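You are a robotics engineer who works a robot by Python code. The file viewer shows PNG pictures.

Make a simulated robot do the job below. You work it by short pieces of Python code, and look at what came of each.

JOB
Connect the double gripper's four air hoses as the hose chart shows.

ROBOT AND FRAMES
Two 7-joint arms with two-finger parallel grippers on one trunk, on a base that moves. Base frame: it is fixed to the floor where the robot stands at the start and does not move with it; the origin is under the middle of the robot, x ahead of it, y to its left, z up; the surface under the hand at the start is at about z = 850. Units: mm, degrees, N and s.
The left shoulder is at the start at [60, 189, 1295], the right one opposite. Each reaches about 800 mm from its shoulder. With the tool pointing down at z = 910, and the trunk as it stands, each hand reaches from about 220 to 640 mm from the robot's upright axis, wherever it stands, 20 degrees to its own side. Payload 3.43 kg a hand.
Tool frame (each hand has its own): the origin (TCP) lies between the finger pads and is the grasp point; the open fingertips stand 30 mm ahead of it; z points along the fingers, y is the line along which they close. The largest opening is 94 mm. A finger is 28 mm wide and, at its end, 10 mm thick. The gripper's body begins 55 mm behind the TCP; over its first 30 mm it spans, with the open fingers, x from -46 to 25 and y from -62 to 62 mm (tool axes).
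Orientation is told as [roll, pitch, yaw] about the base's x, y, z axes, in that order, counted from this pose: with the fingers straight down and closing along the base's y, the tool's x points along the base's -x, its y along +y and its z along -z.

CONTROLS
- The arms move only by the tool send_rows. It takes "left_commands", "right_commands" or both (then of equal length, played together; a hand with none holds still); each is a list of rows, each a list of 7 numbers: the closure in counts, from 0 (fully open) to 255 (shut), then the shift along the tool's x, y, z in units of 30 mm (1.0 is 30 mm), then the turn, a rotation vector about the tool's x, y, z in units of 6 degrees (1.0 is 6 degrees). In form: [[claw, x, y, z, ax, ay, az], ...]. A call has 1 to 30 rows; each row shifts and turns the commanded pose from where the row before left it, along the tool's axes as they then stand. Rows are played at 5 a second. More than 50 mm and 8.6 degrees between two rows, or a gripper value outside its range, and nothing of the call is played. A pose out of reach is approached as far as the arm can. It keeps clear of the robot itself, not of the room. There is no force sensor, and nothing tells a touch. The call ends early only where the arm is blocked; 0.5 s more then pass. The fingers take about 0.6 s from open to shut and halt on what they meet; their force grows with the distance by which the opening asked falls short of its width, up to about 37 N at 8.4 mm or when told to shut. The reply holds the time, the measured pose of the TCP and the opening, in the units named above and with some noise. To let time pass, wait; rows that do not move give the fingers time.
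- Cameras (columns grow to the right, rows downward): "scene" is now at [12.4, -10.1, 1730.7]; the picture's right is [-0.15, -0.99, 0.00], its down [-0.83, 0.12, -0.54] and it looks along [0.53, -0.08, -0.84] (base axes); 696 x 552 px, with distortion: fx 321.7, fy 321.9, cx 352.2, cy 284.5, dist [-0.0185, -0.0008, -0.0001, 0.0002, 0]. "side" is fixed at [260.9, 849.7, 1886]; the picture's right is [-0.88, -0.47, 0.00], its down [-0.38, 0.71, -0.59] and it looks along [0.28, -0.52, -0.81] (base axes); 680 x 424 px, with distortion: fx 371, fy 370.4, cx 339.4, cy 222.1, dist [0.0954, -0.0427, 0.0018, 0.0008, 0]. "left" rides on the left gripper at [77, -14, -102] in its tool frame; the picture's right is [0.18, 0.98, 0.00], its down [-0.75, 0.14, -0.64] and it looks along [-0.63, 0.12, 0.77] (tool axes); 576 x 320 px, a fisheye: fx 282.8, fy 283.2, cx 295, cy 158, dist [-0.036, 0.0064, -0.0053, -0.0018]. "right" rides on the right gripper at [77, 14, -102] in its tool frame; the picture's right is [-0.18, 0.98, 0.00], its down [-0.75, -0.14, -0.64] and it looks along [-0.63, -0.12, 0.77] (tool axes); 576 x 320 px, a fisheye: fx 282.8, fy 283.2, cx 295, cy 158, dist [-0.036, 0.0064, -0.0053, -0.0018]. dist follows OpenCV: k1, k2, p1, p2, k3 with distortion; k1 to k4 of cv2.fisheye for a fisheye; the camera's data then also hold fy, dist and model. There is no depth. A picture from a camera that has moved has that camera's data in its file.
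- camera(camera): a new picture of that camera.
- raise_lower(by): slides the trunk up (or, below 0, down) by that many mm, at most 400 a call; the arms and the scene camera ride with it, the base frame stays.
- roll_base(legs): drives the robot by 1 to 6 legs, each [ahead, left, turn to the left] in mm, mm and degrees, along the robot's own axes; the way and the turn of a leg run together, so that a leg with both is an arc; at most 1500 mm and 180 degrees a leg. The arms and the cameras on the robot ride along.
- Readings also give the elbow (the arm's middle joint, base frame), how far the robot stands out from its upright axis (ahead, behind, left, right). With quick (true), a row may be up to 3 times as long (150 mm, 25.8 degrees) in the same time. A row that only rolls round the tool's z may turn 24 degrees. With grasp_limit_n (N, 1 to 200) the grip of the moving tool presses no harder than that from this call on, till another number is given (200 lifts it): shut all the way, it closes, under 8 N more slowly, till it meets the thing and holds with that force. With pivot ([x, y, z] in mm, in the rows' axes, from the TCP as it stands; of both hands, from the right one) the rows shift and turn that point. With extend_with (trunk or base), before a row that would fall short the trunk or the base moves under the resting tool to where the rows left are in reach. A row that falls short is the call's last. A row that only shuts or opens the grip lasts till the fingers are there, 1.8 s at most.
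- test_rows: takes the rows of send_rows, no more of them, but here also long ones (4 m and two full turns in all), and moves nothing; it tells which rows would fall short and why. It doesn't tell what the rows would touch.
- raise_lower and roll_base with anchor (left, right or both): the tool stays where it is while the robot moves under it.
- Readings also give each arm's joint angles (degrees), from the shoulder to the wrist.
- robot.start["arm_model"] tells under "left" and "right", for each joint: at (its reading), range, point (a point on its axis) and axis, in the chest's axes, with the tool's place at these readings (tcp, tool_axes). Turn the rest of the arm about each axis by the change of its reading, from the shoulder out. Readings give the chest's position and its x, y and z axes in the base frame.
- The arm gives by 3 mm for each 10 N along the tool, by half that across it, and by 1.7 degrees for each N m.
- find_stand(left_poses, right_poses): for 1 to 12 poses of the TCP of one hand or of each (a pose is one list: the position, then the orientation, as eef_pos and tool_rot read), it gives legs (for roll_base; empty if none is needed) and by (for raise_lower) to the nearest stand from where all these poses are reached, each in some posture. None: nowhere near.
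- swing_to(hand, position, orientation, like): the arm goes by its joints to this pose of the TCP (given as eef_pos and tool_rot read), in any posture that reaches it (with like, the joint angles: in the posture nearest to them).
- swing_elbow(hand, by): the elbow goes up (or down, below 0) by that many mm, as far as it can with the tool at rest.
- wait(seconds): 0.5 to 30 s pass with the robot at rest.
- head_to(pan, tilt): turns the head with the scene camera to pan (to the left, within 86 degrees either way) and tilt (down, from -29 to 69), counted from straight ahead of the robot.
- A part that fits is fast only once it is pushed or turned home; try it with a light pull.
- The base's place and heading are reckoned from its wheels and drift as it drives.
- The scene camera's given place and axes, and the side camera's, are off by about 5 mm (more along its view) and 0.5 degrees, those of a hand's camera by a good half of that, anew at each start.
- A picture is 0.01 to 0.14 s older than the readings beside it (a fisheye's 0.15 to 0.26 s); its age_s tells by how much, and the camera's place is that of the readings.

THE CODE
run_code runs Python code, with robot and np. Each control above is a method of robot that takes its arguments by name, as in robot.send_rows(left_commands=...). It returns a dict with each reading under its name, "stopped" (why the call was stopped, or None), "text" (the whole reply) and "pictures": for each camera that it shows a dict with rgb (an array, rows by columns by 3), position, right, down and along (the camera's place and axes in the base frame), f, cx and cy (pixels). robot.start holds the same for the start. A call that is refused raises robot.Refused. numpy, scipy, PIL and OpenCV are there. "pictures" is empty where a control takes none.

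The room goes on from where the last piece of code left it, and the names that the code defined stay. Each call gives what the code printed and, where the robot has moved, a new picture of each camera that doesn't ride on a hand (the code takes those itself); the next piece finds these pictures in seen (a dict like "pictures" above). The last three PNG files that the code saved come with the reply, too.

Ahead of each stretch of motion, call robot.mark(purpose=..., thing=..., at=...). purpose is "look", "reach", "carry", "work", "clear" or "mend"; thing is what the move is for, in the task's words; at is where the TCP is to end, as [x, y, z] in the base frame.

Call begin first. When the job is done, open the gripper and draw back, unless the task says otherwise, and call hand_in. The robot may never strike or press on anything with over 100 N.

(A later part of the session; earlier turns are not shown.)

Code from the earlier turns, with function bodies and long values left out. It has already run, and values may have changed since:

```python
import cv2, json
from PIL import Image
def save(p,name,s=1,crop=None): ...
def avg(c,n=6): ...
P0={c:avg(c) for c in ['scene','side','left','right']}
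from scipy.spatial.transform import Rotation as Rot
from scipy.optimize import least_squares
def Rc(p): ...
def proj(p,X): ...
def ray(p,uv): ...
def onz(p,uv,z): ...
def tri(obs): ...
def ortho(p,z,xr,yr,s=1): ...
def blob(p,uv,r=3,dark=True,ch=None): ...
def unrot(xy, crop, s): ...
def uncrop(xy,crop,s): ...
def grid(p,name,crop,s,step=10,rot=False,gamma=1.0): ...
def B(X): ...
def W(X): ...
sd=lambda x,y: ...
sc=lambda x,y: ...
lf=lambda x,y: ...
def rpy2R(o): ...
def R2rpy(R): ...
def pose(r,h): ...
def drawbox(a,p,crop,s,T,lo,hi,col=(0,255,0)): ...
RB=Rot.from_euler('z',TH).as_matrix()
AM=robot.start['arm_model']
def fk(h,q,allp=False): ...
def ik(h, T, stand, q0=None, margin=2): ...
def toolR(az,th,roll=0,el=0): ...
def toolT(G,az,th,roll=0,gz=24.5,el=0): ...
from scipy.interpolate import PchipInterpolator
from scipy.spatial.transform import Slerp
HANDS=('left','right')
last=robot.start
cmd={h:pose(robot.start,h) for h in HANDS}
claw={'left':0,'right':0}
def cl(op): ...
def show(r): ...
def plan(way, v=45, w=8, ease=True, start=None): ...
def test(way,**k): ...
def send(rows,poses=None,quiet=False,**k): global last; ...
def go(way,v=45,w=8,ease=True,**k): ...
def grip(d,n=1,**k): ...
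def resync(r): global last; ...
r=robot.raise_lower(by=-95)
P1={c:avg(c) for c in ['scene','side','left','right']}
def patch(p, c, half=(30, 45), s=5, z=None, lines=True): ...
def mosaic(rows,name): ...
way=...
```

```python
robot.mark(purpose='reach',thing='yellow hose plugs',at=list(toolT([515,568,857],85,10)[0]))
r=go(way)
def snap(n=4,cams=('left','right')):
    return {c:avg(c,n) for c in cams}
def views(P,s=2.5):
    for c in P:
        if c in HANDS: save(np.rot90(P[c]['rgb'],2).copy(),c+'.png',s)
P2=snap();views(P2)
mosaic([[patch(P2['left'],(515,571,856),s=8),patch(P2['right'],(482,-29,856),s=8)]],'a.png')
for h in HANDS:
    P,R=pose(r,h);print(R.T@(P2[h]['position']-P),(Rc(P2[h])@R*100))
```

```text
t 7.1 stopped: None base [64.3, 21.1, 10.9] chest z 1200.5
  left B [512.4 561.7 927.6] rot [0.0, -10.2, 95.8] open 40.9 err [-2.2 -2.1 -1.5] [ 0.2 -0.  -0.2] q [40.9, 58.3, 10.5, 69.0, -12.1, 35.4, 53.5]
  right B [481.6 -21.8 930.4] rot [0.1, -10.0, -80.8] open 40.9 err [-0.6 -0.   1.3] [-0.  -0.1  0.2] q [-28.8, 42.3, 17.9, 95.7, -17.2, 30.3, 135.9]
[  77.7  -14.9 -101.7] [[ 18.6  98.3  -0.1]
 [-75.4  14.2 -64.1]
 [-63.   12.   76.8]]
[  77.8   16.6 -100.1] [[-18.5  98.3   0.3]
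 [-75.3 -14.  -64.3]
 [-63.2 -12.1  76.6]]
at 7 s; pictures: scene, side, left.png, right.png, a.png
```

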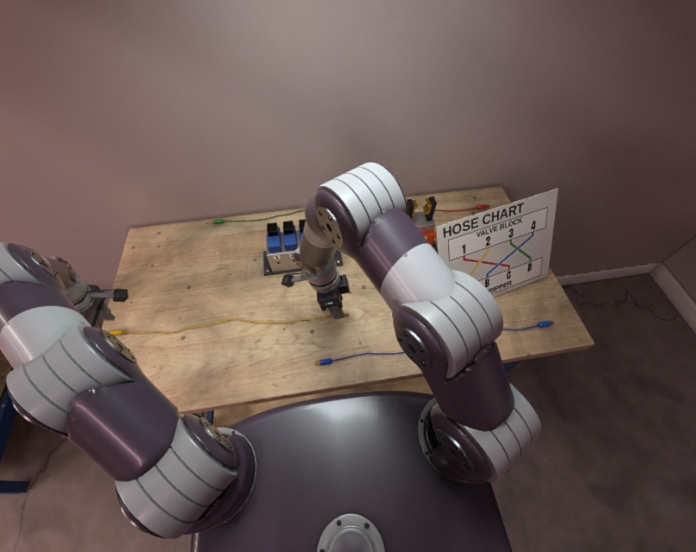

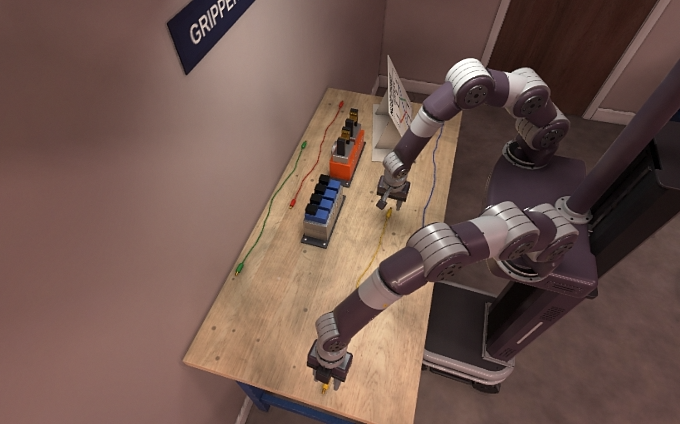

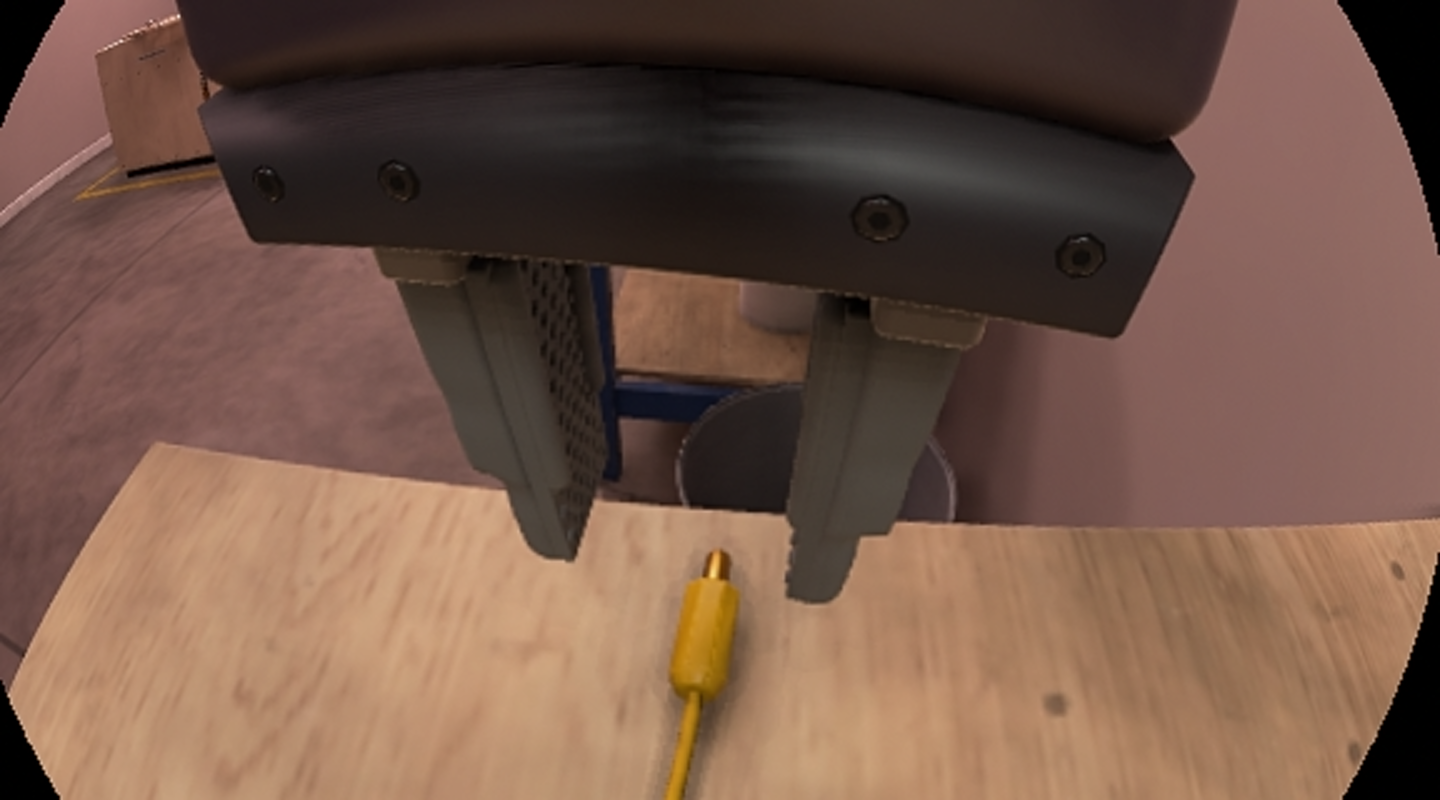

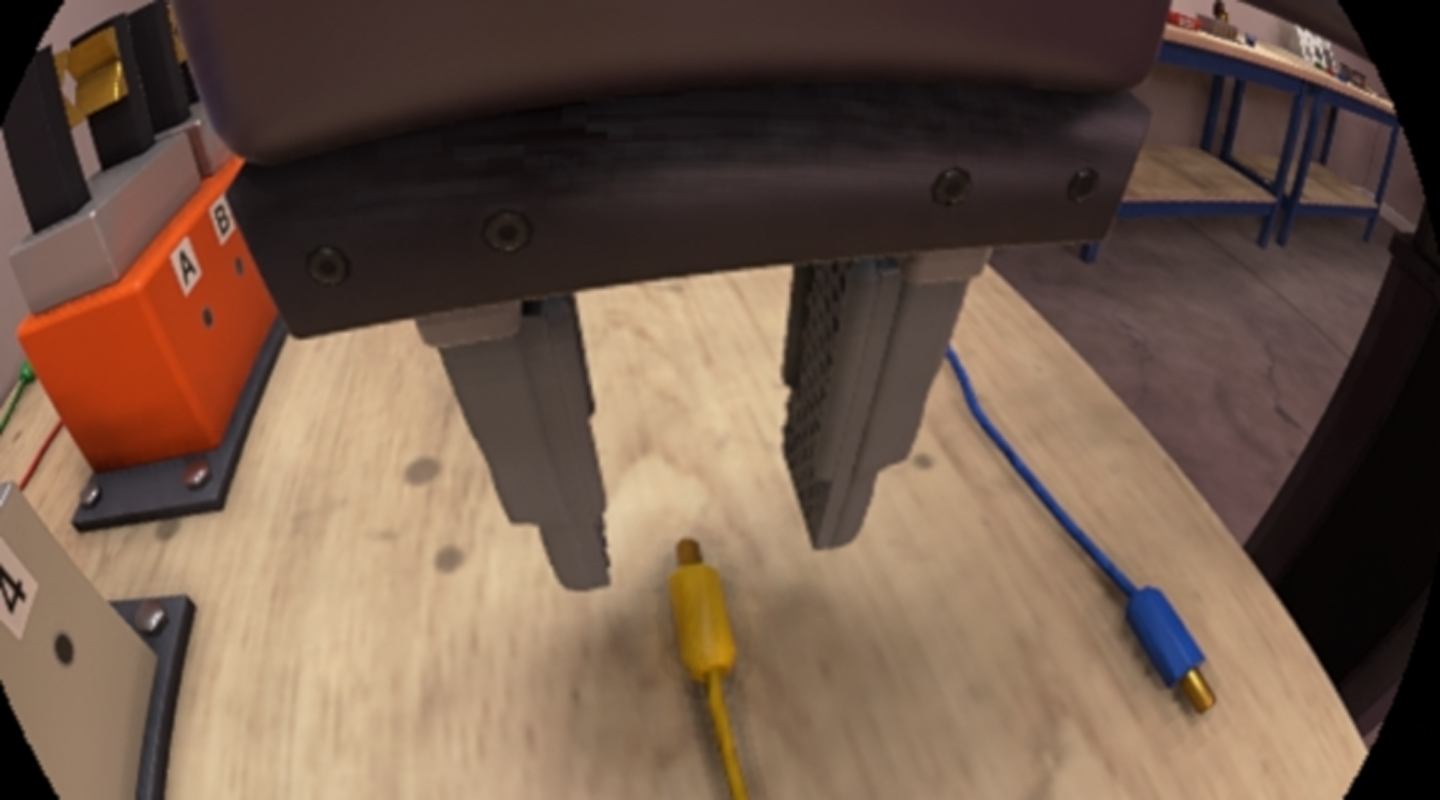

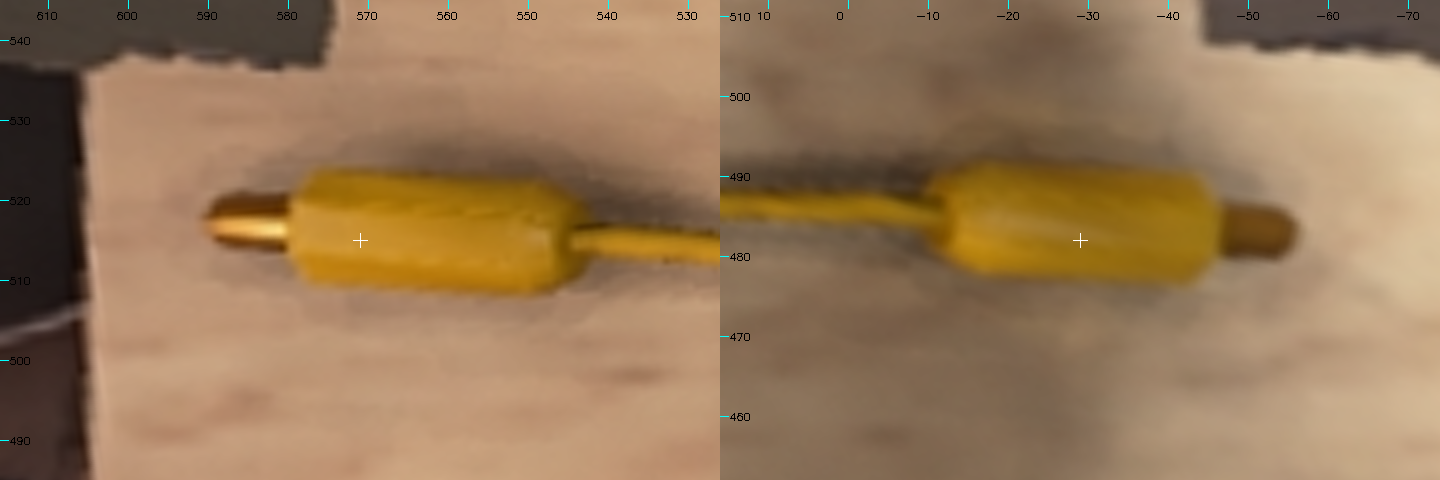

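```python
np.set_printoptions(precision=2)
for h in HANDS:
    for i in range(4):
        rr=robot.camera(camera=h);p=rr['pictures'][h];print(h,p['position'],p['along']*100,p['age_s'],cmd[h][1].T@(p['position']-cmd[h][0]))
print(rr.keys())
for h in HANDS:
    P,R=pose(robot.start,h);print('start',R.T@(P0[h]['position']-P))
print(robot.test_rows(left_commands=[[claw['left'],0,0,0,0,0,0]]))
```

```text
left [ 420.2  556.6 1013.9] [-19.54  73.96 -64.41] 0.174 [  80.65  -12.54 -100.3 ]
left [ 420.2  556.6 1013.9] [-19.54  73.96 -64.41] 0.174 [  80.65  -12.54 -100.3 ]
left [ 420.2  556.6 1013.9] [-19.54  73.96 -64.41] 0.174 [  80.65  -12.54 -100.3 ]
left [ 420.2  556.6 1013.9] [-19.54  73.96 -64.41] 0.174 [  80.65  -12.54 -100.3 ]
right [ 478.1  165.9 1015.5] [  0.27 -76.44 -64.48] 0.17 [  77.55   15.55 -101.38]
right [ 478.1  165.9 1015.5] [  0.27 -76.44 -64.48] 0.17 [  77.55   15.55 -101.38]
right [ 478.1  165.9 1015.5] [  0.27 -76.44 -64.48] 0.17 [  77.55   15.55 -101.38]
right [ 478.1  165.9 1015.5] [  0.27 -76.44 -64.48] 0.17 [  77.55   15.55 -101.38]
dict_keys(['stopped', 'text', 'taken', 'pictures'])
start [  76.   -13.5 -102.9]
start [  75.18   14.6  -100.37]
{'stopped': None, 'text': 'every row is in reach', 'every row is in reach': '', 'pictures': {}}
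at 7 s; pictures: scene, side
```

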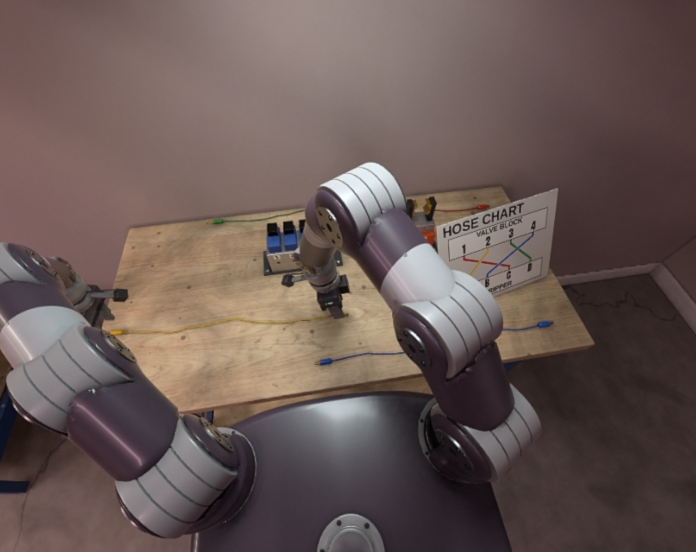

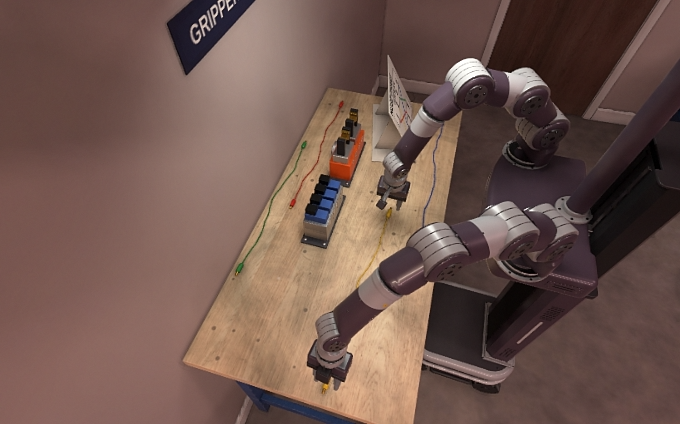

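```python
CT={'left':np.array([77,-14,-102.]),'right':np.array([77,14,-102.])}
CR={h:Rc(P0[h])@np.array(robot.start['chest axes']).T@np.array(AM[h]['tool_axes']).T for h in HANDS}
for h in HANDS:
    u,s,vt=np.linalg.svd(CR[h]);CR[h]=u@vt;print(np.round(CR[h]*100,2))
def tcp(p,h):
    p=p.get('raw',p);R=Rc(p).T@CR[h];return p['position']-R@CT[h],R
CAL={c:np.zeros(6) for c in ['left','right','scene','side']}
def fix(p,c,cal=None,drift=None):
    p=p.get('raw',p);k=CAL[c] if cal is None else cal
    R=Rc(p);q=dict(p);q['raw']=p
    pos=p['position']+R.T@k[:3];R2=Rot.from_rotvec(np.radians(k[3:6])).as_matrix()@R
    if drift is not None and c!='side':
        D=Rot.from_euler('z',drift[2],degrees=True).as_matrix();pos=D@pos+np.r_[drift[:2],0];R2=R2@D.T
    q['position']=pos;q['right'],q['down'],q['along']=R2;return q
UU,VV,ZZ=RB[:,0],RB[:,1],RB[:,2]
def spot(p,X,ax,r,search=5,s=4,vis=False):
    H=r*2+search;g=(np.arange(int(2*H*s)+1)-H*s)/s
    A,Bb=np.meshgrid(g,g,indexing='ij');pts=X+A.reshape(-1,1)*ax[0]+Bb.reshape(-1,1)*ax[1]
    if ((X-p['position'])@p['along'])<30: return None
    uv=proj(p,pts).reshape(A.shape+(2,)).astype(np.float32);h,w=p['rgb'].shape[:2]
    if uv.min()<1 or uv[...,0].max()>w-2 or uv[...,1].max()>h-2: return None
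    im=cv2.remap(p['rgb'].astype(np.float32),uv[...,0],uv[...,1],cv2.INTER_CUBIC);G=im[...,0]
    d=cv2.GaussianBlur(G,(0,0),r*s*1.2)-cv2.GaussianBlur(G,(0,0),r*s*.5)
    d[np.hypot(A,Bb)>search]=-1e9;i,j=np.unravel_index(d.argmax(),d.shape);c=np.array([g[i],g[j]])
    for it in range(6):
        dd=np.hypot(A-c[0],Bb-c[1]);ring=(dd>r*1.55)&(dd<r*2);bg=np.median(G[ring]);core=np.percentile(G[dd<r],20)
        wt=np.clip((bg-G)/(bg-core+1e-6),0,1);wt=np.clip(wt-.3,0,None)*(dd<r*1.55)
        if wt.sum()<=0: return None
        c=np.array([(wt*A).sum(),(wt*Bb).sum()])/wt.sum()
    Y=X+c[0]*ax[0]+c[1]*ax[1]
    return dict(uv=proj(p,Y)[0],X=Y,con=(bg-core)/bg,ring=(np.percentile(G[ring],97)-np.percentile(G[ring],3))/bg,col=np.median(im[ring],0),im=np.clip(im,0,255).astype(np.uint8),c=c,dia=2*np.sqrt((((bg-G)/(bg-core+1e-6)>.5)&(dd<r*1.55)).sum()/np.pi)/s)
LM={f'k{i+1}':np.array([x,y,849.]) for i,(x,y) in enumerate([(577,-2),(558,37),(431,134),(662,337),(554,509),(397,474),(800,51),(864,60),(404,6),(434,210),(754,673),(692,733),(700,653),(624,643),(497,660),(603,399)])}
KR={k:(5.5 if k in('k1','k3','k4','k5','k6','k7','k11','k12') else 4.5 if k in('k2','k8') else 3.5) for k in LM}
for i,k in enumerate('1234'): LM[k]=W([655,124-44*i,900])
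for i,k in enumerate('ABCD'): LM[k]=W([655,-167-44*i,900])
PICS=[(P[c],c,n) for P,n in ((P0,0),(P1,1),(P2,1)) for c in P if not(c=='side' and n==0)]
DRIFT={0:np.zeros(3),1:np.zeros(3)}
def detect(pics,search=7,keys=None):
    obs=[]
    for i,(p,c,n) in enumerate(pics):
        q=fix(p,c,drift=DRIFT[n])
        for k in (keys or LM):
            X=LM[k];kn=k[0]=='k'
            if not kn and (c=='side' or -(X-q['position'])@UU/np.linalg.norm(X-q['position'])>-.3): continue
            o=spot(q,X,(UU,VV) if kn else (ZZ,VV),KR[k] if kn else 4,search)
            if o is None: continue
            if kn and (o['con']<.07 or o['ring']>1.1*o['con'] or o['col'][0]<1.1*o['col'][2]+10 or o['col'][0]<110): continue
            if not kn and (o['con']<.2 or o['ring']>.9*o['con'] or o['col'][0]<70): continue
            obs.append((i,k,o['uv']))
    return obs
def adjust(pics,obs,verbose=True,extra=None):
    keys=[k for k in LM if sum(o[1]==k for o in obs)>=(2)];obs=[o for o in obs if o[1] in keys]
    cams=list(CAL);ds=[d for d in DRIFT if d!=REF]
    x0=np.r_[np.concatenate([CAL[c] for c in cams]),np.concatenate([DRIFT[d] for d in ds]),np.concatenate([LM[k] for k in keys]),ZT]
    by={}
    for i,k,uv in obs: by.setdefault(i,[]).append((k,uv))
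    def un(x):
        cal={c:x[6*i:6*i+6] for i,c in enumerate(cams)};o=6*len(cams);dr={d:x[o+3*i:o+3*i+3] for i,d in enumerate(ds)};dr[REF]=np.zeros(3);o+=3*len(ds)
        return cal,dr,{k:x[o+3*i:o+3*i+3] for i,k in enumerate(keys)},x[-1]
    def f(x,split=False):
        cal,dr,lm,zt=un(x);res=[]
        for i,l in by.items():
            p,c,n=pics[i];q=fix(p,c,cal[c],dr[n]);res.append((proj(q,[lm[k] for k,_ in l])-np.array([uv for _,uv in l])).ravel()/.3)
        if split: return res
        for c in cams: res.append(cal[c]/(np.array([2,2,3,.3,.3,.3]) if c in HANDS else np.array([5,5,8,.5,.5,.5])))
        for d in ds: res.append(dr[d]/np.array([10,10,1]))
        res.append([(lm[k][2]-zt)/.1 for k in keys if k[0]=='k'])
        if extra: res.append(extra(cal,lm))
        return np.concatenate(res)
    s=least_squares(f,x0,loss='soft_l1',f_scale=1.5);cal,dr,lm,zt=un(s.x)
    CAL.update(cal);DRIFT.update(dr);LM.update(lm);globals()['ZT']=zt
    sig=np.sqrt(np.diag(np.linalg.pinv(s.jac.T@s.jac)));sc_,_,sl,sz=un(sig)
    if verbose:
        for (i,l),r_ in zip(by.items(),f(s.x,True)): print(i,pics[i][1],' '.join(f'{k}:{np.hypot(*e)*.3:.1f}' for (k,_),e in zip(l,r_.reshape(-1,2))))
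    for c in cams: print(c,cal[c],'+-',sc_[c])
    print('drift',dr,'table',round(zt,2),'+-',round(sz,2))
    for k in keys:
        if k[0]!='k': print(k,B(lm[k]),'+-',sl[k])
REF=1;ZT=849.
obs=detect(PICS);adjust(PICS,obs,False);obs=detect(PICS,3);adjust(PICS,obs)
```

```text
[[ 18.41  98.29  -0.07]
 [-75.46  14.08 -64.09]
 [-62.99  11.86  76.76]]
[[-18.42  98.29  -0.14]
 [-75.41 -14.22 -64.11]
 [-63.04 -11.71  76.74]]
left [-2.54 -0.75  6.4   0.23  0.09 -0.14] +- [0.69 1.36 1.21 0.1  0.06 0.09]
right [ 0.25  1.08  0.52  0.03  0.   -0.15] +- [0.63 1.42 1.35 0.09 0.06 0.07]
scene [ 3.35 -5.46 -2.03 -0.02  0.03  0.06] +- [1.7  2.39 1.84 0.14 0.1  0.08]
side [ 2.85  0.4  -2.6  -0.09  0.03  0.1 ] +- [3.73 3.26 1.95 0.15 0.17 0.11]
drift {0: array([-0.78, -0.47,  0.11]), 1: array([0., 0., 0.])} table 849.83 +- 1.96
1 [654.21 122.24 900.46] +- [1.05 0.62 2.31]
2 [653.02  77.71 902.95] +- [1.29 0.71 2.55]
3 [653.81  33.75 902.19] +- [2.19 0.68 3.5 ]
4 [656.28 -10.28 899.96] +- [0.8  0.57 1.99]
A [ 657.99 -168.34  900.12] +- [0.78 0.8  1.89]
B [ 658.44 -212.69  900.31] +- [0.79 0.84 1.88]
C [ 658.73 -256.58  900.69] +- [1.39 1.02 2.33]
D [ 659.22 -300.63  900.85] +- [1.58 1.22 2.43]
0 scene k1:0.1 k2:0.1 k3:0.2 k4:0.2 k5:0.1 k6:0.2 k7:0.0 k8:0.1 k9:0.2 k10:0.1 k11:0.1 k13:0.0 k14:0.1 k16:0.2 2:0.1 3:0.1 4:0.1
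1 left k1:0.3 k2:0.3 k4:0.2 k5:0.2 k6:0.2 k8:0.6 k10:0.2 k12:0.2 k14:0.1 k15:0.0 k16:0.2 1:0.3 2:0.1 3:0.0 4:0.4 B:0.4 C:0.3 D:0.3
2 right k1:0.6 k3:0.5 k4:0.2 k5:0.4 k6:0.3 k7:0.3 k8:0.1 k9:0.6 k10:0.5 k12:0.1 k14:0.3 k16:0.6 1:0.2 2:0.1 A:0.4 B:0.5 C:0.4 D:0.4
3 scene k1:0.1 k2:0.1 k3:0.1 k4:0.1 k6:0.1 k7:0.2 k8:0.3 k9:0.1 k10:0.1 k12:0.2 k14:0.2 k15:0.2 1:0.1 2:0.1 3:0.1 4:0.1
4 side k3:0.0 k4:0.1 k5:0.0 k6:0.1 k7:0.1 k8:0.2 k9:0.0 k10:0.1 k11:0.1 k12:0.1 k13:0.2 k14:0.2 k15:0.1 k16:0.1
5 left k1:0.4 k2:0.4 k4:0.2 k6:0.2 k15:0.3 k16:0.2 1:0.2 4:0.2 A:0.1 B:0.2 C:0.3 D:0.4
6 right k1:0.1 k2:0.2 k3:0.2 k5:0.5 k6:0.6 k7:0.3 k9:0.2 k10:0.3 k11:0.6 k12:0.7 k13:0.6 k15:0.6 k16:0.3 4:0.2 A:0.2 B:0.2 C:0.2 D:0.3
7 left k12:0.3 k15:0.1
8 right k1:0.1 k2:0.1 4:0.2 A:0.1 B:0.1
left [-2.63 -0.76  6.43  0.23  0.09 -0.15] +- [0.69 1.36 1.21 0.1  0.06 0.09]
right [ 0.25  1.06  0.65  0.02  0.01 -0.16] +- [0.62 1.42 1.34 0.09 0.06 0.07]
scene [ 3.61 -5.44 -2.12 -0.02  0.04  0.05] +- [1.67 2.38 1.84 0.14 0.1  0.08]
side [ 2.33  0.33 -2.86 -0.08  0.    0.1 ] +- [3.65 3.26 1.93 0.15 0.17 0.11]
drift {0: array([-0.79, -0.53,  0.11]), 1: array([0., 0., 0.])} table 849.74 +- 1.95
1 [654.26 122.16 900.34] +- [1.05 0.62 2.32]
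2 [653.02  77.61 902.87] +- [1.29 0.71 2.55]
3 [653.86  33.63 902.01] +- [2.19 0.68 3.5 ]
4 [656.26 -10.36 899.88] +- [0.79 0.56 1.98]
A [ 657.93 -168.37  900.05] +- [0.77 0.8  1.88]
B [ 658.38 -212.72  900.24] +- [0.78 0.84 1.88]
C [ 658.65 -256.59  900.63] +- [1.38 1.01 2.33]
D [ 659.14 -300.63  900.79] +- [1.57 1.2  2.43]
at 7 s; pictures: none, as the robot has not moved
```

```python
def ur(x,y): return unrot((x,y),(0,0),2.5)
TIPS=[(P2['left'],'left',40.9,ur(573,560),ur(787,597)),(P2['right'],'right',40.9,ur(610,583),ur(812,548)),(P1['left'],'left',94.3,ur(458,535),ur(919,614)),(P1['right'],'right',94.1,ur(482,602),ur(927,524))]
SCR={'left':[ur(268,184),ur(398,181),ur(880,218),ur(1080,256)],'right':[ur(327,265),ur(508,231),ur(951,186),ur(1082,185)]}
def toolcam(h,cal=None):
    p=dict(P0[h]);p.pop('raw',None);p['position']=CT[h].copy();p['right'],p['down'],p['along']=CR[h];return fix(p,h,cal)
GEO=np.array([14,30,0, 25,-62,40,22.,0])
def georef(cal,geo):
    res=[]
    for p,h,op,a,b in TIPS:
        q=toolcam(h,cal[h]);res+=list((proj(q,[[geo[0],op/2+geo[2],geo[1]],[geo[0],-op/2-geo[2],geo[1]]])-np.array([a,b])).ravel()/.7)
    for h in HANDS:
        q=toolcam(h,cal[h]);res+=list((proj(q,[[geo[3],y,geo[4]+(geo[7] if i in(0,3) else 0)] for i,y in enumerate((geo[5],geo[6],-geo[6],-geo[5]))])-np.array(SCR[h])).ravel()/.5)
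    res+=[(geo[0]-14)/.7,(geo[1]-30)/.5,geo[2]/1.5,(geo[3]-25)/1,geo[7]/.3]
    return np.array(res)
def extra(cal,lm):
    return georef(cal,GEO)
def adjust2(pics,obs,verbose=True):
    # joint fit, with tool geometry and regular port rows
    global GEO,ZT
    keys=[k for k in LM if sum(o[1]==k for o in obs)>=2];obs=[o for o in obs if o[1] in keys]
    cams=list(CAL);ds=[d for d in DRIFT if d!=REF]
    x0=np.r_[np.concatenate([CAL[c] for c in cams]),np.concatenate([DRIFT[d] for d in ds]),np.concatenate([LM[k] for k in keys]),GEO,ZT]
    by={}
    for i,k,uv in obs: by.setdefault(i,[]).append((k,uv))
    def un(x):
        cal={c:x[6*i:6*i+6] for i,c in enumerate(cams)};o=6*len(cams);dr={d:x[o+3*i:o+3*i+3] for i,d in enumerate(ds)};dr[REF]=np.zeros(3);o+=3*len(ds)
        return cal,dr,{k:x[o+3*i:o+3*i+3] for i,k in enumerate(keys)},x[-9:-1],x[-1]
    def f(x,split=False):
        cal,dr,lm,geo,zt=un(x);res=[]
        for i,l in by.items():
            p,c,n=pics[i];q=fix(p,c,cal[c],dr[n]);res.append((proj(q,[lm[k] for k,_ in l])-np.array([uv for _,uv in l])).ravel()/.3)
        if split: return res
        for c in cams: res.append(cal[c]/(np.array([2,2,4,.3,.3,.3]) if c in HANDS else np.array([5,5,8,.5,.5,.5])))
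        for d in ds: res.append(dr[d]/np.array([10,10,1]))
        res.append([(lm[k][2]-zt)/.1 for k in keys if k[0]=='k'])
        for row in ('1234','ABCD'):
            a=[lm[k] for k in row];res+=[(a[0]-2*a[1]+a[2])/.05,(a[1]-2*a[2]+a[3])/.05,[(a[0][2]-a[3][2])/.1]]
        res.append(georef(cal,geo))
        return np.concatenate(res)
    s=least_squares(f,x0,loss='soft_l1',f_scale=1.5);cal,dr,lm,GEO,ZT=un(s.x)
    CAL.update(cal);DRIFT.update(dr);LM.update(lm)
    sig=np.sqrt(np.diag(np.linalg.pinv(s.jac.T@s.jac)));sc_,_,sl,sg,sz=un(sig)
    if verbose:
        for (i,l),r_ in zip(by.items(),f(s.x,True)): print(i,pics[i][1],' '.join(f'{k}:{np.hypot(*e)*.3:.1f}' for (k,_),e in zip(l,r_.reshape(-1,2))))
        print('geo res',georef(cal,GEO).round(1))
    for c in cams: print(c,cal[c],'+-',sc_[c])
    print('geo',GEO,'drift',dr,'table',round(ZT,2),'+-',round(sz,2))
    for k in keys:
        if k[0]!='k': print(k,B(lm[k]),'+-',sl[k])
adjust2(PICS,obs)
mosaic([[patch(fix(P2['left'],'left'),(515,565,ZT+7),s=8),patch(fix(P2['right'],'right'),(482,-29,ZT+7),s=8)],[patch(fix(P1['left'],'left'),(515,565,ZT+7),s=8),patch(fix(P1['right'],'right'),(482,-29,ZT+7),s=8)]],'a.png')
```

```text
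0 scene k1:0.1 k2:0.1 k3:0.2 k4:0.2 k5:0.1 k6:0.3 k7:0.0 k8:0.1 k9:0.2 k10:0.1 k11:0.1 k13:0.0 k14:0.1 k16:0.2 2:0.1 3:0.2 4:0.1
1 left k1:0.2 k2:0.3 k4:0.2 k5:0.2 k6:0.2 k8:0.4 k10:0.1 k12:0.2 k14:0.1 k15:0.2 k16:0.2 1:0.2 2:0.3 3:0.4 4:0.3 B:0.4 C:0.3 D:0.2
2 right k1:0.6 k3:0.5 k4:0.2 k5:0.4 k6:0.3 k7:0.4 k8:0.2 k9:0.6 k10:0.5 k12:0.1 k14:0.3 k16:0.6 1:0.3 2:0.4 A:0.3 B:0.4 C:0.4 D:0.5
3 scene k1:0.1 k2:0.1 k3:0.1 k4:0.1 k6:0.1 k7:0.1 k8:0.2 k9:0.1 k10:0.1 k12:0.1 k14:0.2 k15:0.3 1:0.0 2:0.1 3:0.1 4:0.1
4 side k3:0.0 k4:0.1 k5:0.0 k6:0.1 k7:0.0 k8:0.1 k9:0.0 k10:0.1 k11:0.1 k12:0.1 k13:0.2 k14:0.2 k15:0.2 k16:0.1
5 left k1:0.4 k2:0.4 k4:0.1 k6:0.4 k15:0.5 k16:0.3 1:0.2 4:0.3 A:0.3 B:0.3 C:0.3 D:0.4
6 right k1:0.2 k2:0.2 k3:0.3 k5:0.5 k6:0.7 k7:0.3 k9:0.2 k10:0.3 k11:0.5 k12:0.7 k13:0.6 k15:0.6 k16:0.3 4:0.4 A:0.4 B:0.4 C:0.3 D:0.3
7 left k12:0.4 k15:0.2
8 right k1:0.1 k2:0.1 4:0.3 A:0.0 B:0.2
geo res [-0.4 -0.2  0.9  0.7  1.1 -1.   0.3 -0.9  1.5 -0.   0.2  1.2  0.3  0.4  0.2 -0.6  0.  -0.1 -0.5 -0.2  0.2 -0.2 -0.4  0.3 -0.8 -0.4  0.5  0.5 -0.3 -0.1 -0.5
  0.2 -0.6 -0.1  0.5 -0.2  0.1]
left [-2.55 -0.68  8.36  0.05  0.05 -0.27] +- [0.2  0.67 0.64 0.05 0.04 0.04]
right [-0.26 -1.52  2.25  0.07 -0.01 -0.25] +- [0.18 0.67 0.67 0.05 0.05 0.04]
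scene [ 3.85 -4.56 -1.8   0.04  0.04 -0.02] +- [1.6  2.11 1.52 0.12 0.1  0.05]
side [ 1.02  1.21 -4.22 -0.03 -0.04  0.05] +- [3.41 3.25 1.63 0.15 0.15 0.1 ]
geo [ 13.59  29.96   0.76  24.82 -63.81  38.76  21.27   0.03] drift {0: array([-0.78, -0.9 ,  0.13]), 1: array([0., 0., 0.])} table 846.48 +- 1.02
1 [655.01 122.26 896.89] +- [0.6  0.39 1.05]
2 [655.45  78.06 896.89] +- [0.58 0.32 1.05]
3 [655.89  33.86 896.88] +- [0.6  0.3  1.05]
4 [656.34 -10.34 896.88] +- [0.66 0.36 1.05]
A [ 657.81 -168.65  897.18] +- [0.5  0.55 0.95]
B [ 658.27 -212.9   897.18] +- [0.46 0.52 0.95]
C [ 658.73 -257.14  897.18] +- [0.51 0.57 0.95]
D [ 659.19 -301.38  897.18] +- [0.61 0.69 0.95]
at 7 s; pictures: a.png
```

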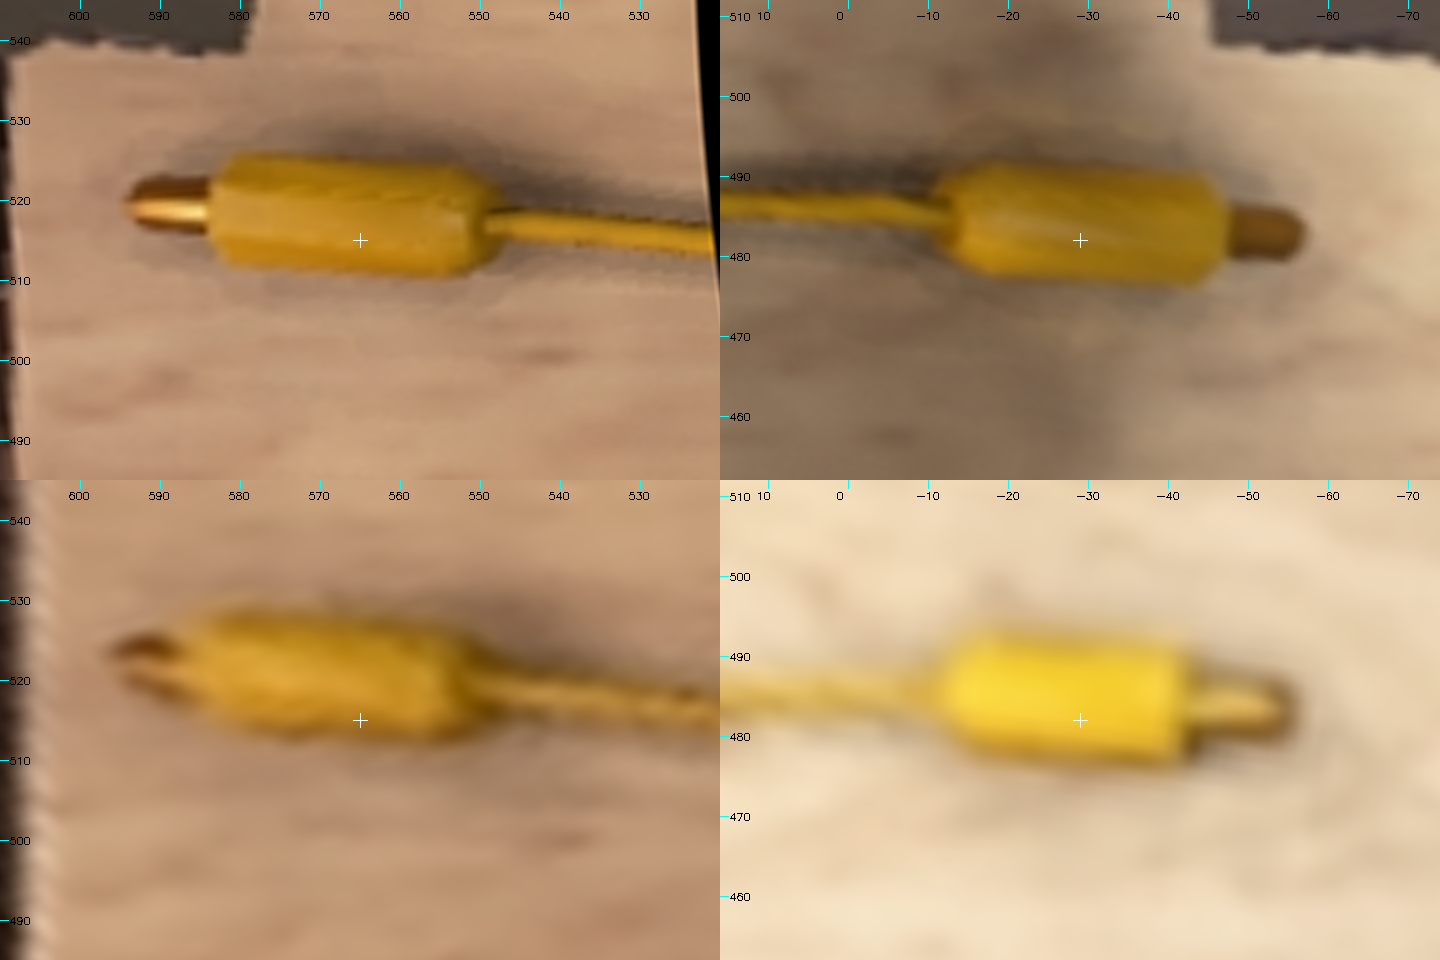

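```python
def sync(P=None,hs=HANDS):
    for h in hs:
        p=P[h] if P else robot.camera(camera=h)['pictures'][h]
        T=tcp(p,h);print('sync',h,B(T[0])-B(cmd[h][0]),np.degrees(Rot.from_matrix(T[1]@cmd[h][1].T).as_rotvec())@RB);cmd[h]=T
def lag(P,hs=HANDS):
    for h in hs:
        T=tcp(P[h],h);print('lag',h,B(T[0])-B(cmd[h][0]),np.degrees(Rot.from_matrix(T[1]@cmd[h][1].T).as_rotvec())@RB)
sync(P2)
GZ=25.7
way={'left':[(toolT([518,564.1,853.8],86.7,10,gz=GZ),28)],'right':[(toolT([484.5,-26.3,853.8],-93,10,gz=GZ),28)]}
r=go(way,v=16)
P3=snap();lag(P3)
def zoom(P,name='a.png',s=6,hs=HANDS,box=(235,60,355,200)):
    mosaic([[grid(P[h],None,box,s,rot=True,gamma=.8) for h in hs]],name)
zoom(P3)
```

```text
sync left [-1.51 -2.87 -2.  ] [ 0.19 -0.05 -0.09]
sync right [ 1.56  0.2  -0.52] [-0.09  0.15  0.13]
t 8.6 stopped: None base [64.3, 21.1, 10.9] chest z 1200.6
  left B [516.86 560.58 882.  ] rot [0.0, -9.6, 97.8] open 28.5 err [-0.88  0.93  2.89] [-0.4   0.02  0.1 ] q [40.5, 65.7, 10.6, 63.4, -12.5, 34.2, 56.4]
  right B [482.98 -20.94 881.1 ] rot [0.0, -9.9, -82.3] open 28.5 err [-1.76  0.9   1.99] [ 0.1  -0.01 -0.3 ] q [-28.6, 49.5, 19.8, 90.5, -18.8, 26.5, 139.2]
lag left [0.24 1.58 3.36] [-0.27 -0.02  0.14]
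lag right [-0.07  1.56  3.25] [ 0.22 -0.04 -0.38]
at 9 s; pictures: scene, side, a.png
```

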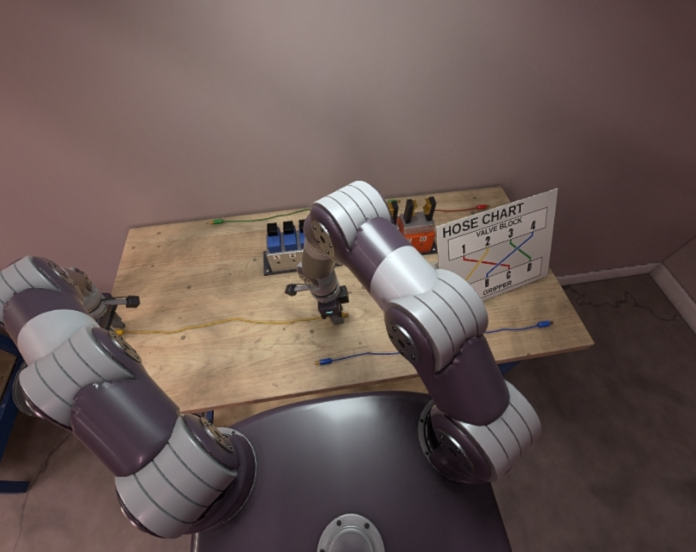

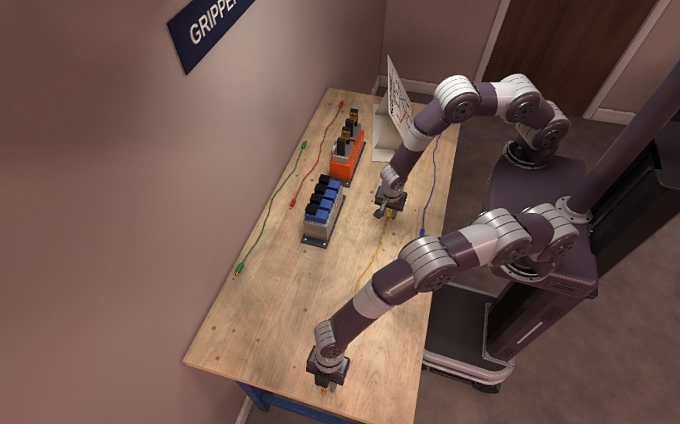

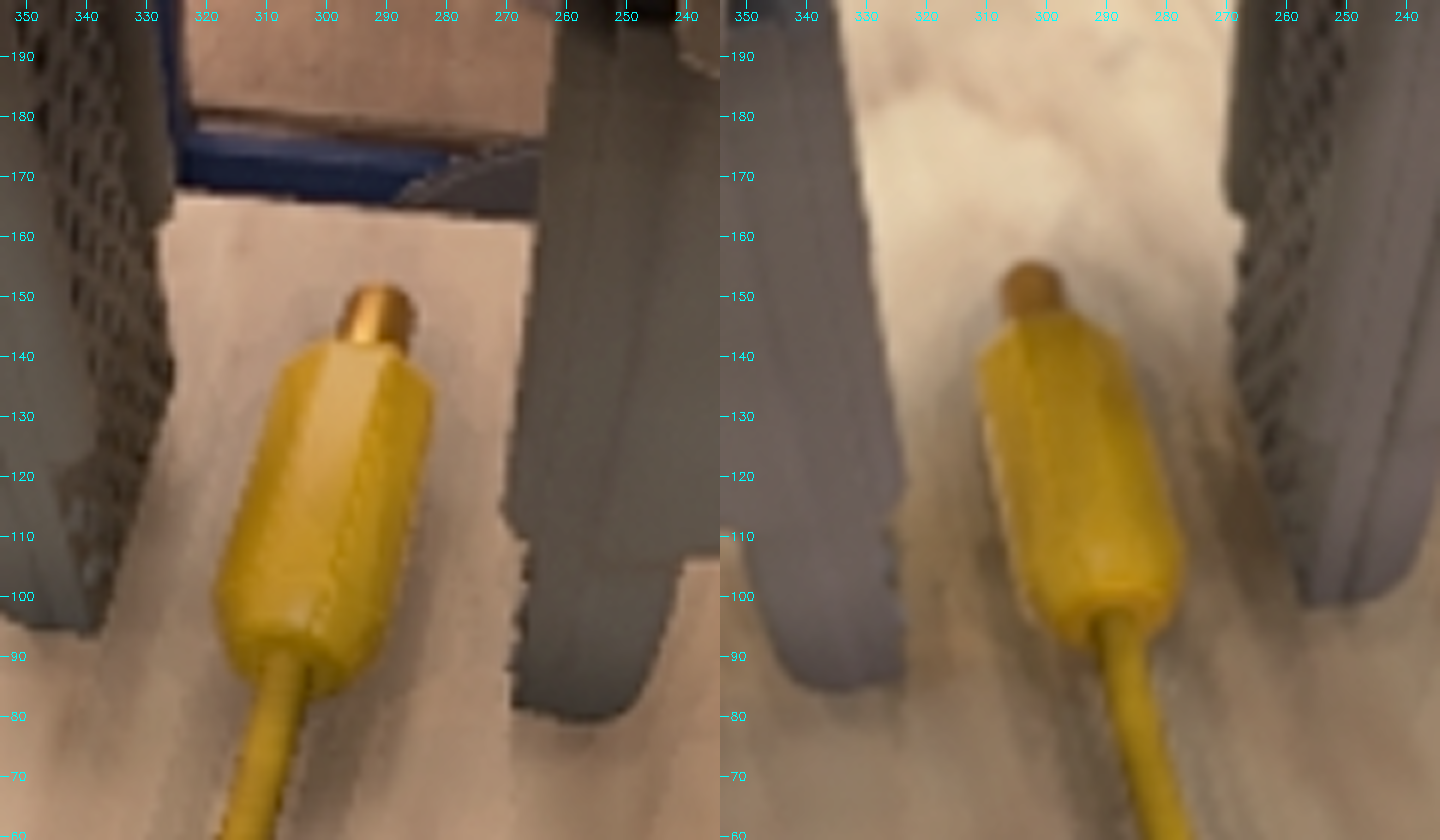

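```python
def shift(h,d): return (cmd[h][0]+RB@np.array(d,float),cmd[h][1])
r=go({h:[(shift(h,[0,0,2]),22)] for h in HANDS})
P4=snap();lag(P4)
for h in HANDS: print(B(tcp(P3[h],h)[0]),B(tcp(P4[h],h)[0]))
```

```text
t 9.3 stopped: None base [64.3, 21.1, 10.9] chest z 1199.9
  left B [517.54 562.48 883.3 ] rot [0.1, -9.5, 97.8] open 22.7 err [-0.21  2.84  2.19] [-0.49  0.13  0.12] q [40.6, 65.6, 10.5, 63.5, -12.3, 34.3, 56.1]
  right B [484.47 -21.64 881.9 ] rot [-0.1, -9.9, -82.3] open 22.2 err [-0.26  0.2   0.79] [ 0.11  0.09 -0.32] q [-28.5, 49.2, 19.9, 90.9, -18.9, 26.3, 139.2]
lag left [0.91 2.91 0.62] [-0.42  0.01  0.01]
lag right [-0.49  0.24 -0.38] [ 0.19  0.06 -0.27]
[517.99 561.23 882.47] [518.65 562.55 881.73]
[484.67 -20.29 882.36] [484.25 -21.6  880.73]
at 9 s; pictures: scene, side
```

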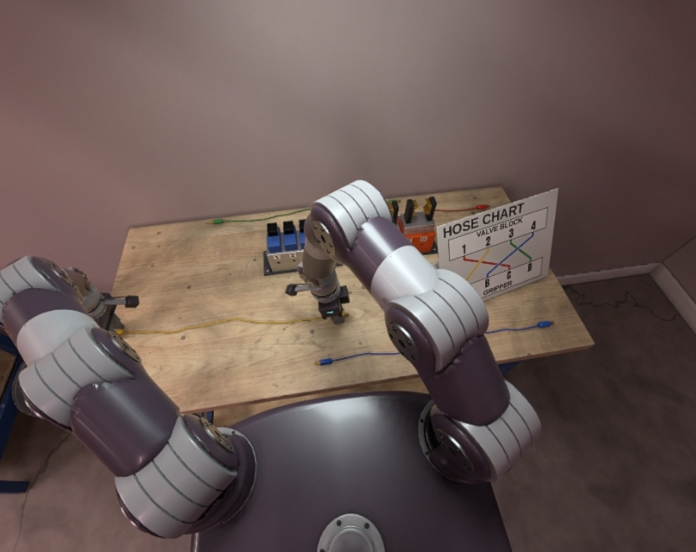

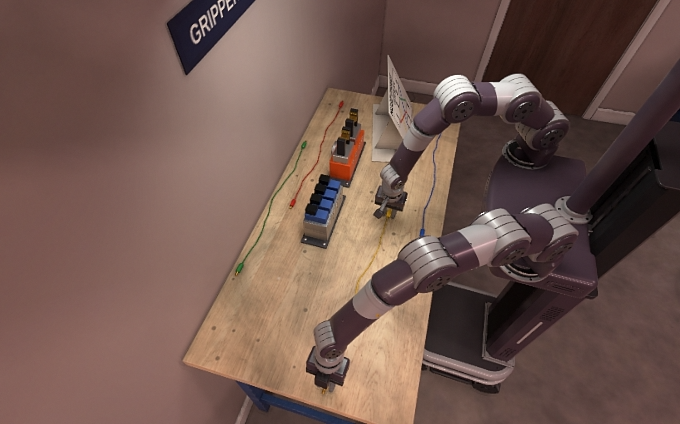

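```python
def track(pa,pb,c,r=12):
    a=cv2.cvtColor(pa['rgb'],cv2.COLOR_RGB2GRAY);b=cv2.cvtColor(pb['rgb'],cv2.COLOR_RGB2GRAY)
    q,st,_=cv2.calcOpticalFlowPyrLK(a,b,np.array([c],np.float32),None,winSize=(2*r+1,2*r+1),maxLevel=2);return q[0]-c
for h,cs in (('left',[(293,145),(306,92),(190,70),(420,110),(300,30)]),('right',[(302,148),(288,97),(440,120),(400,95),(120,70),(280,30)])):
    print(h,[track(P3[h],P4[h],np.array(c,float),9) for c in cs])
    for P in (P3,P4):
        q=fix(P[h],h);print('  pred',proj(q,W([518,567,853.5] if h=='left' else [484,-30,853.5])))
mosaic([[grid(P[h],None,(235,60,355,170),6,rot=True,gamma=.8) for h in HANDS] for P in (P3,P4)],'a.png')
```

```text
left [array([-19.41, -20.21]), array([ 0.78, -2.41]), array([ 0.29, -4.71]), array([-15.41, -24.72]), array([-1.09,  2.53])]
  pred [[299.37 112.86]]
  pred [[300.97 112.11]]
right [array([ 40.63, 191.22]), array([-0.16,  0.51]), array([  23.81, -107.24]), array([-3.32, 18.18]), array([-0.66, -2.99]), array([-1.68, -7.78])]
  pred [[297.13 121.51]]
  pred [[297.49 121.61]]
at 9 s; pictures: a.png
```

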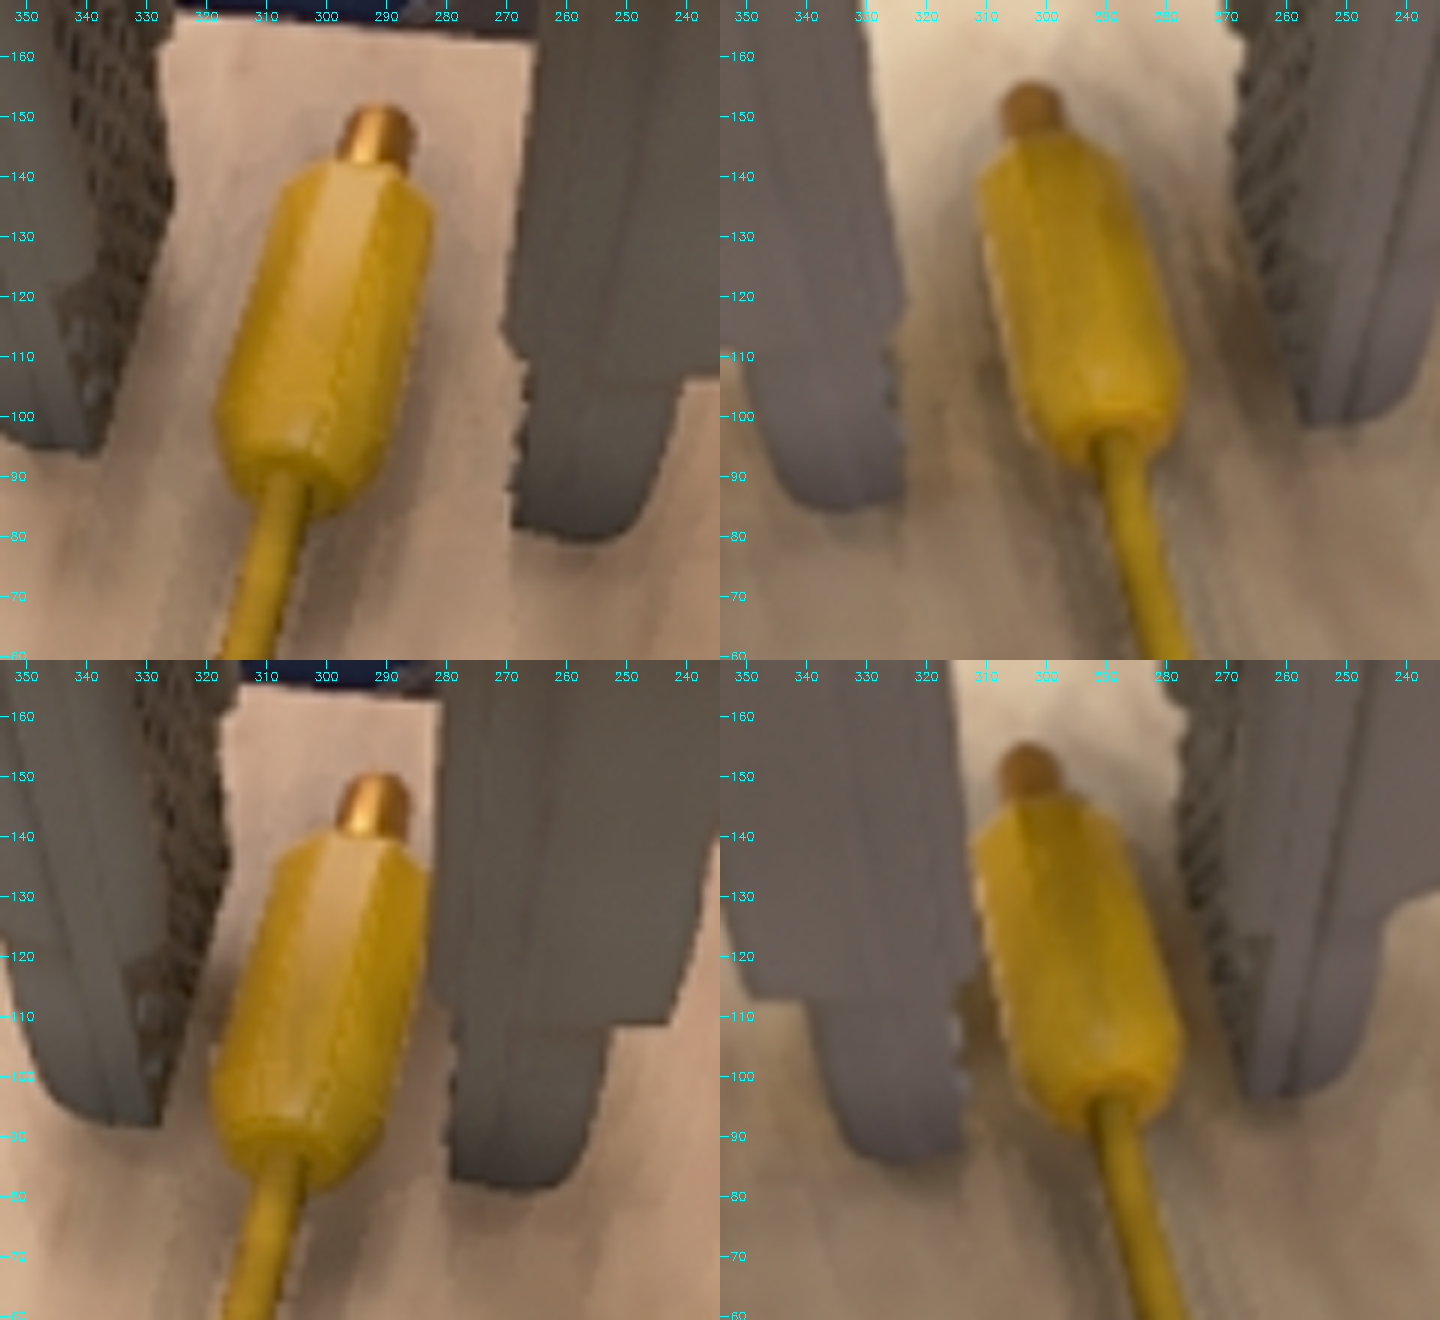

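```python
r=grip({'left':0,'right':0})
P5=snap();lag(P5);zoom(P5)
```

```text
t 10.0 stopped: None base [64.3, 21.1, 10.9] chest z 1200.0
  left B [517.36 562.62 882.5 ] rot [0.0, -9.8, 97.8] open 12.8 err [-0.38  2.98  1.39] [-0.2   0.01  0.1 ] q [40.4, 65.4, 10.7, 63.7, -12.8, 34.1, 56.7]
  right B [484.18 -21.58 882.1 ] rot [-0.1, -10.0, -82.3] open 12.8 err [-0.56  0.26  0.99] [ 0.01  0.1  -0.32] q [-28.6, 49.2, 19.9, 90.8, -18.8, 26.5, 139.2]
lag left [0.75 1.58 1.62] [-0.13  0.07  0.16]
lag right [-0.78  0.18 -0.15] [ 0.12  0.11 -0.28]
at 10 s; pictures: scene, side, a.png
```

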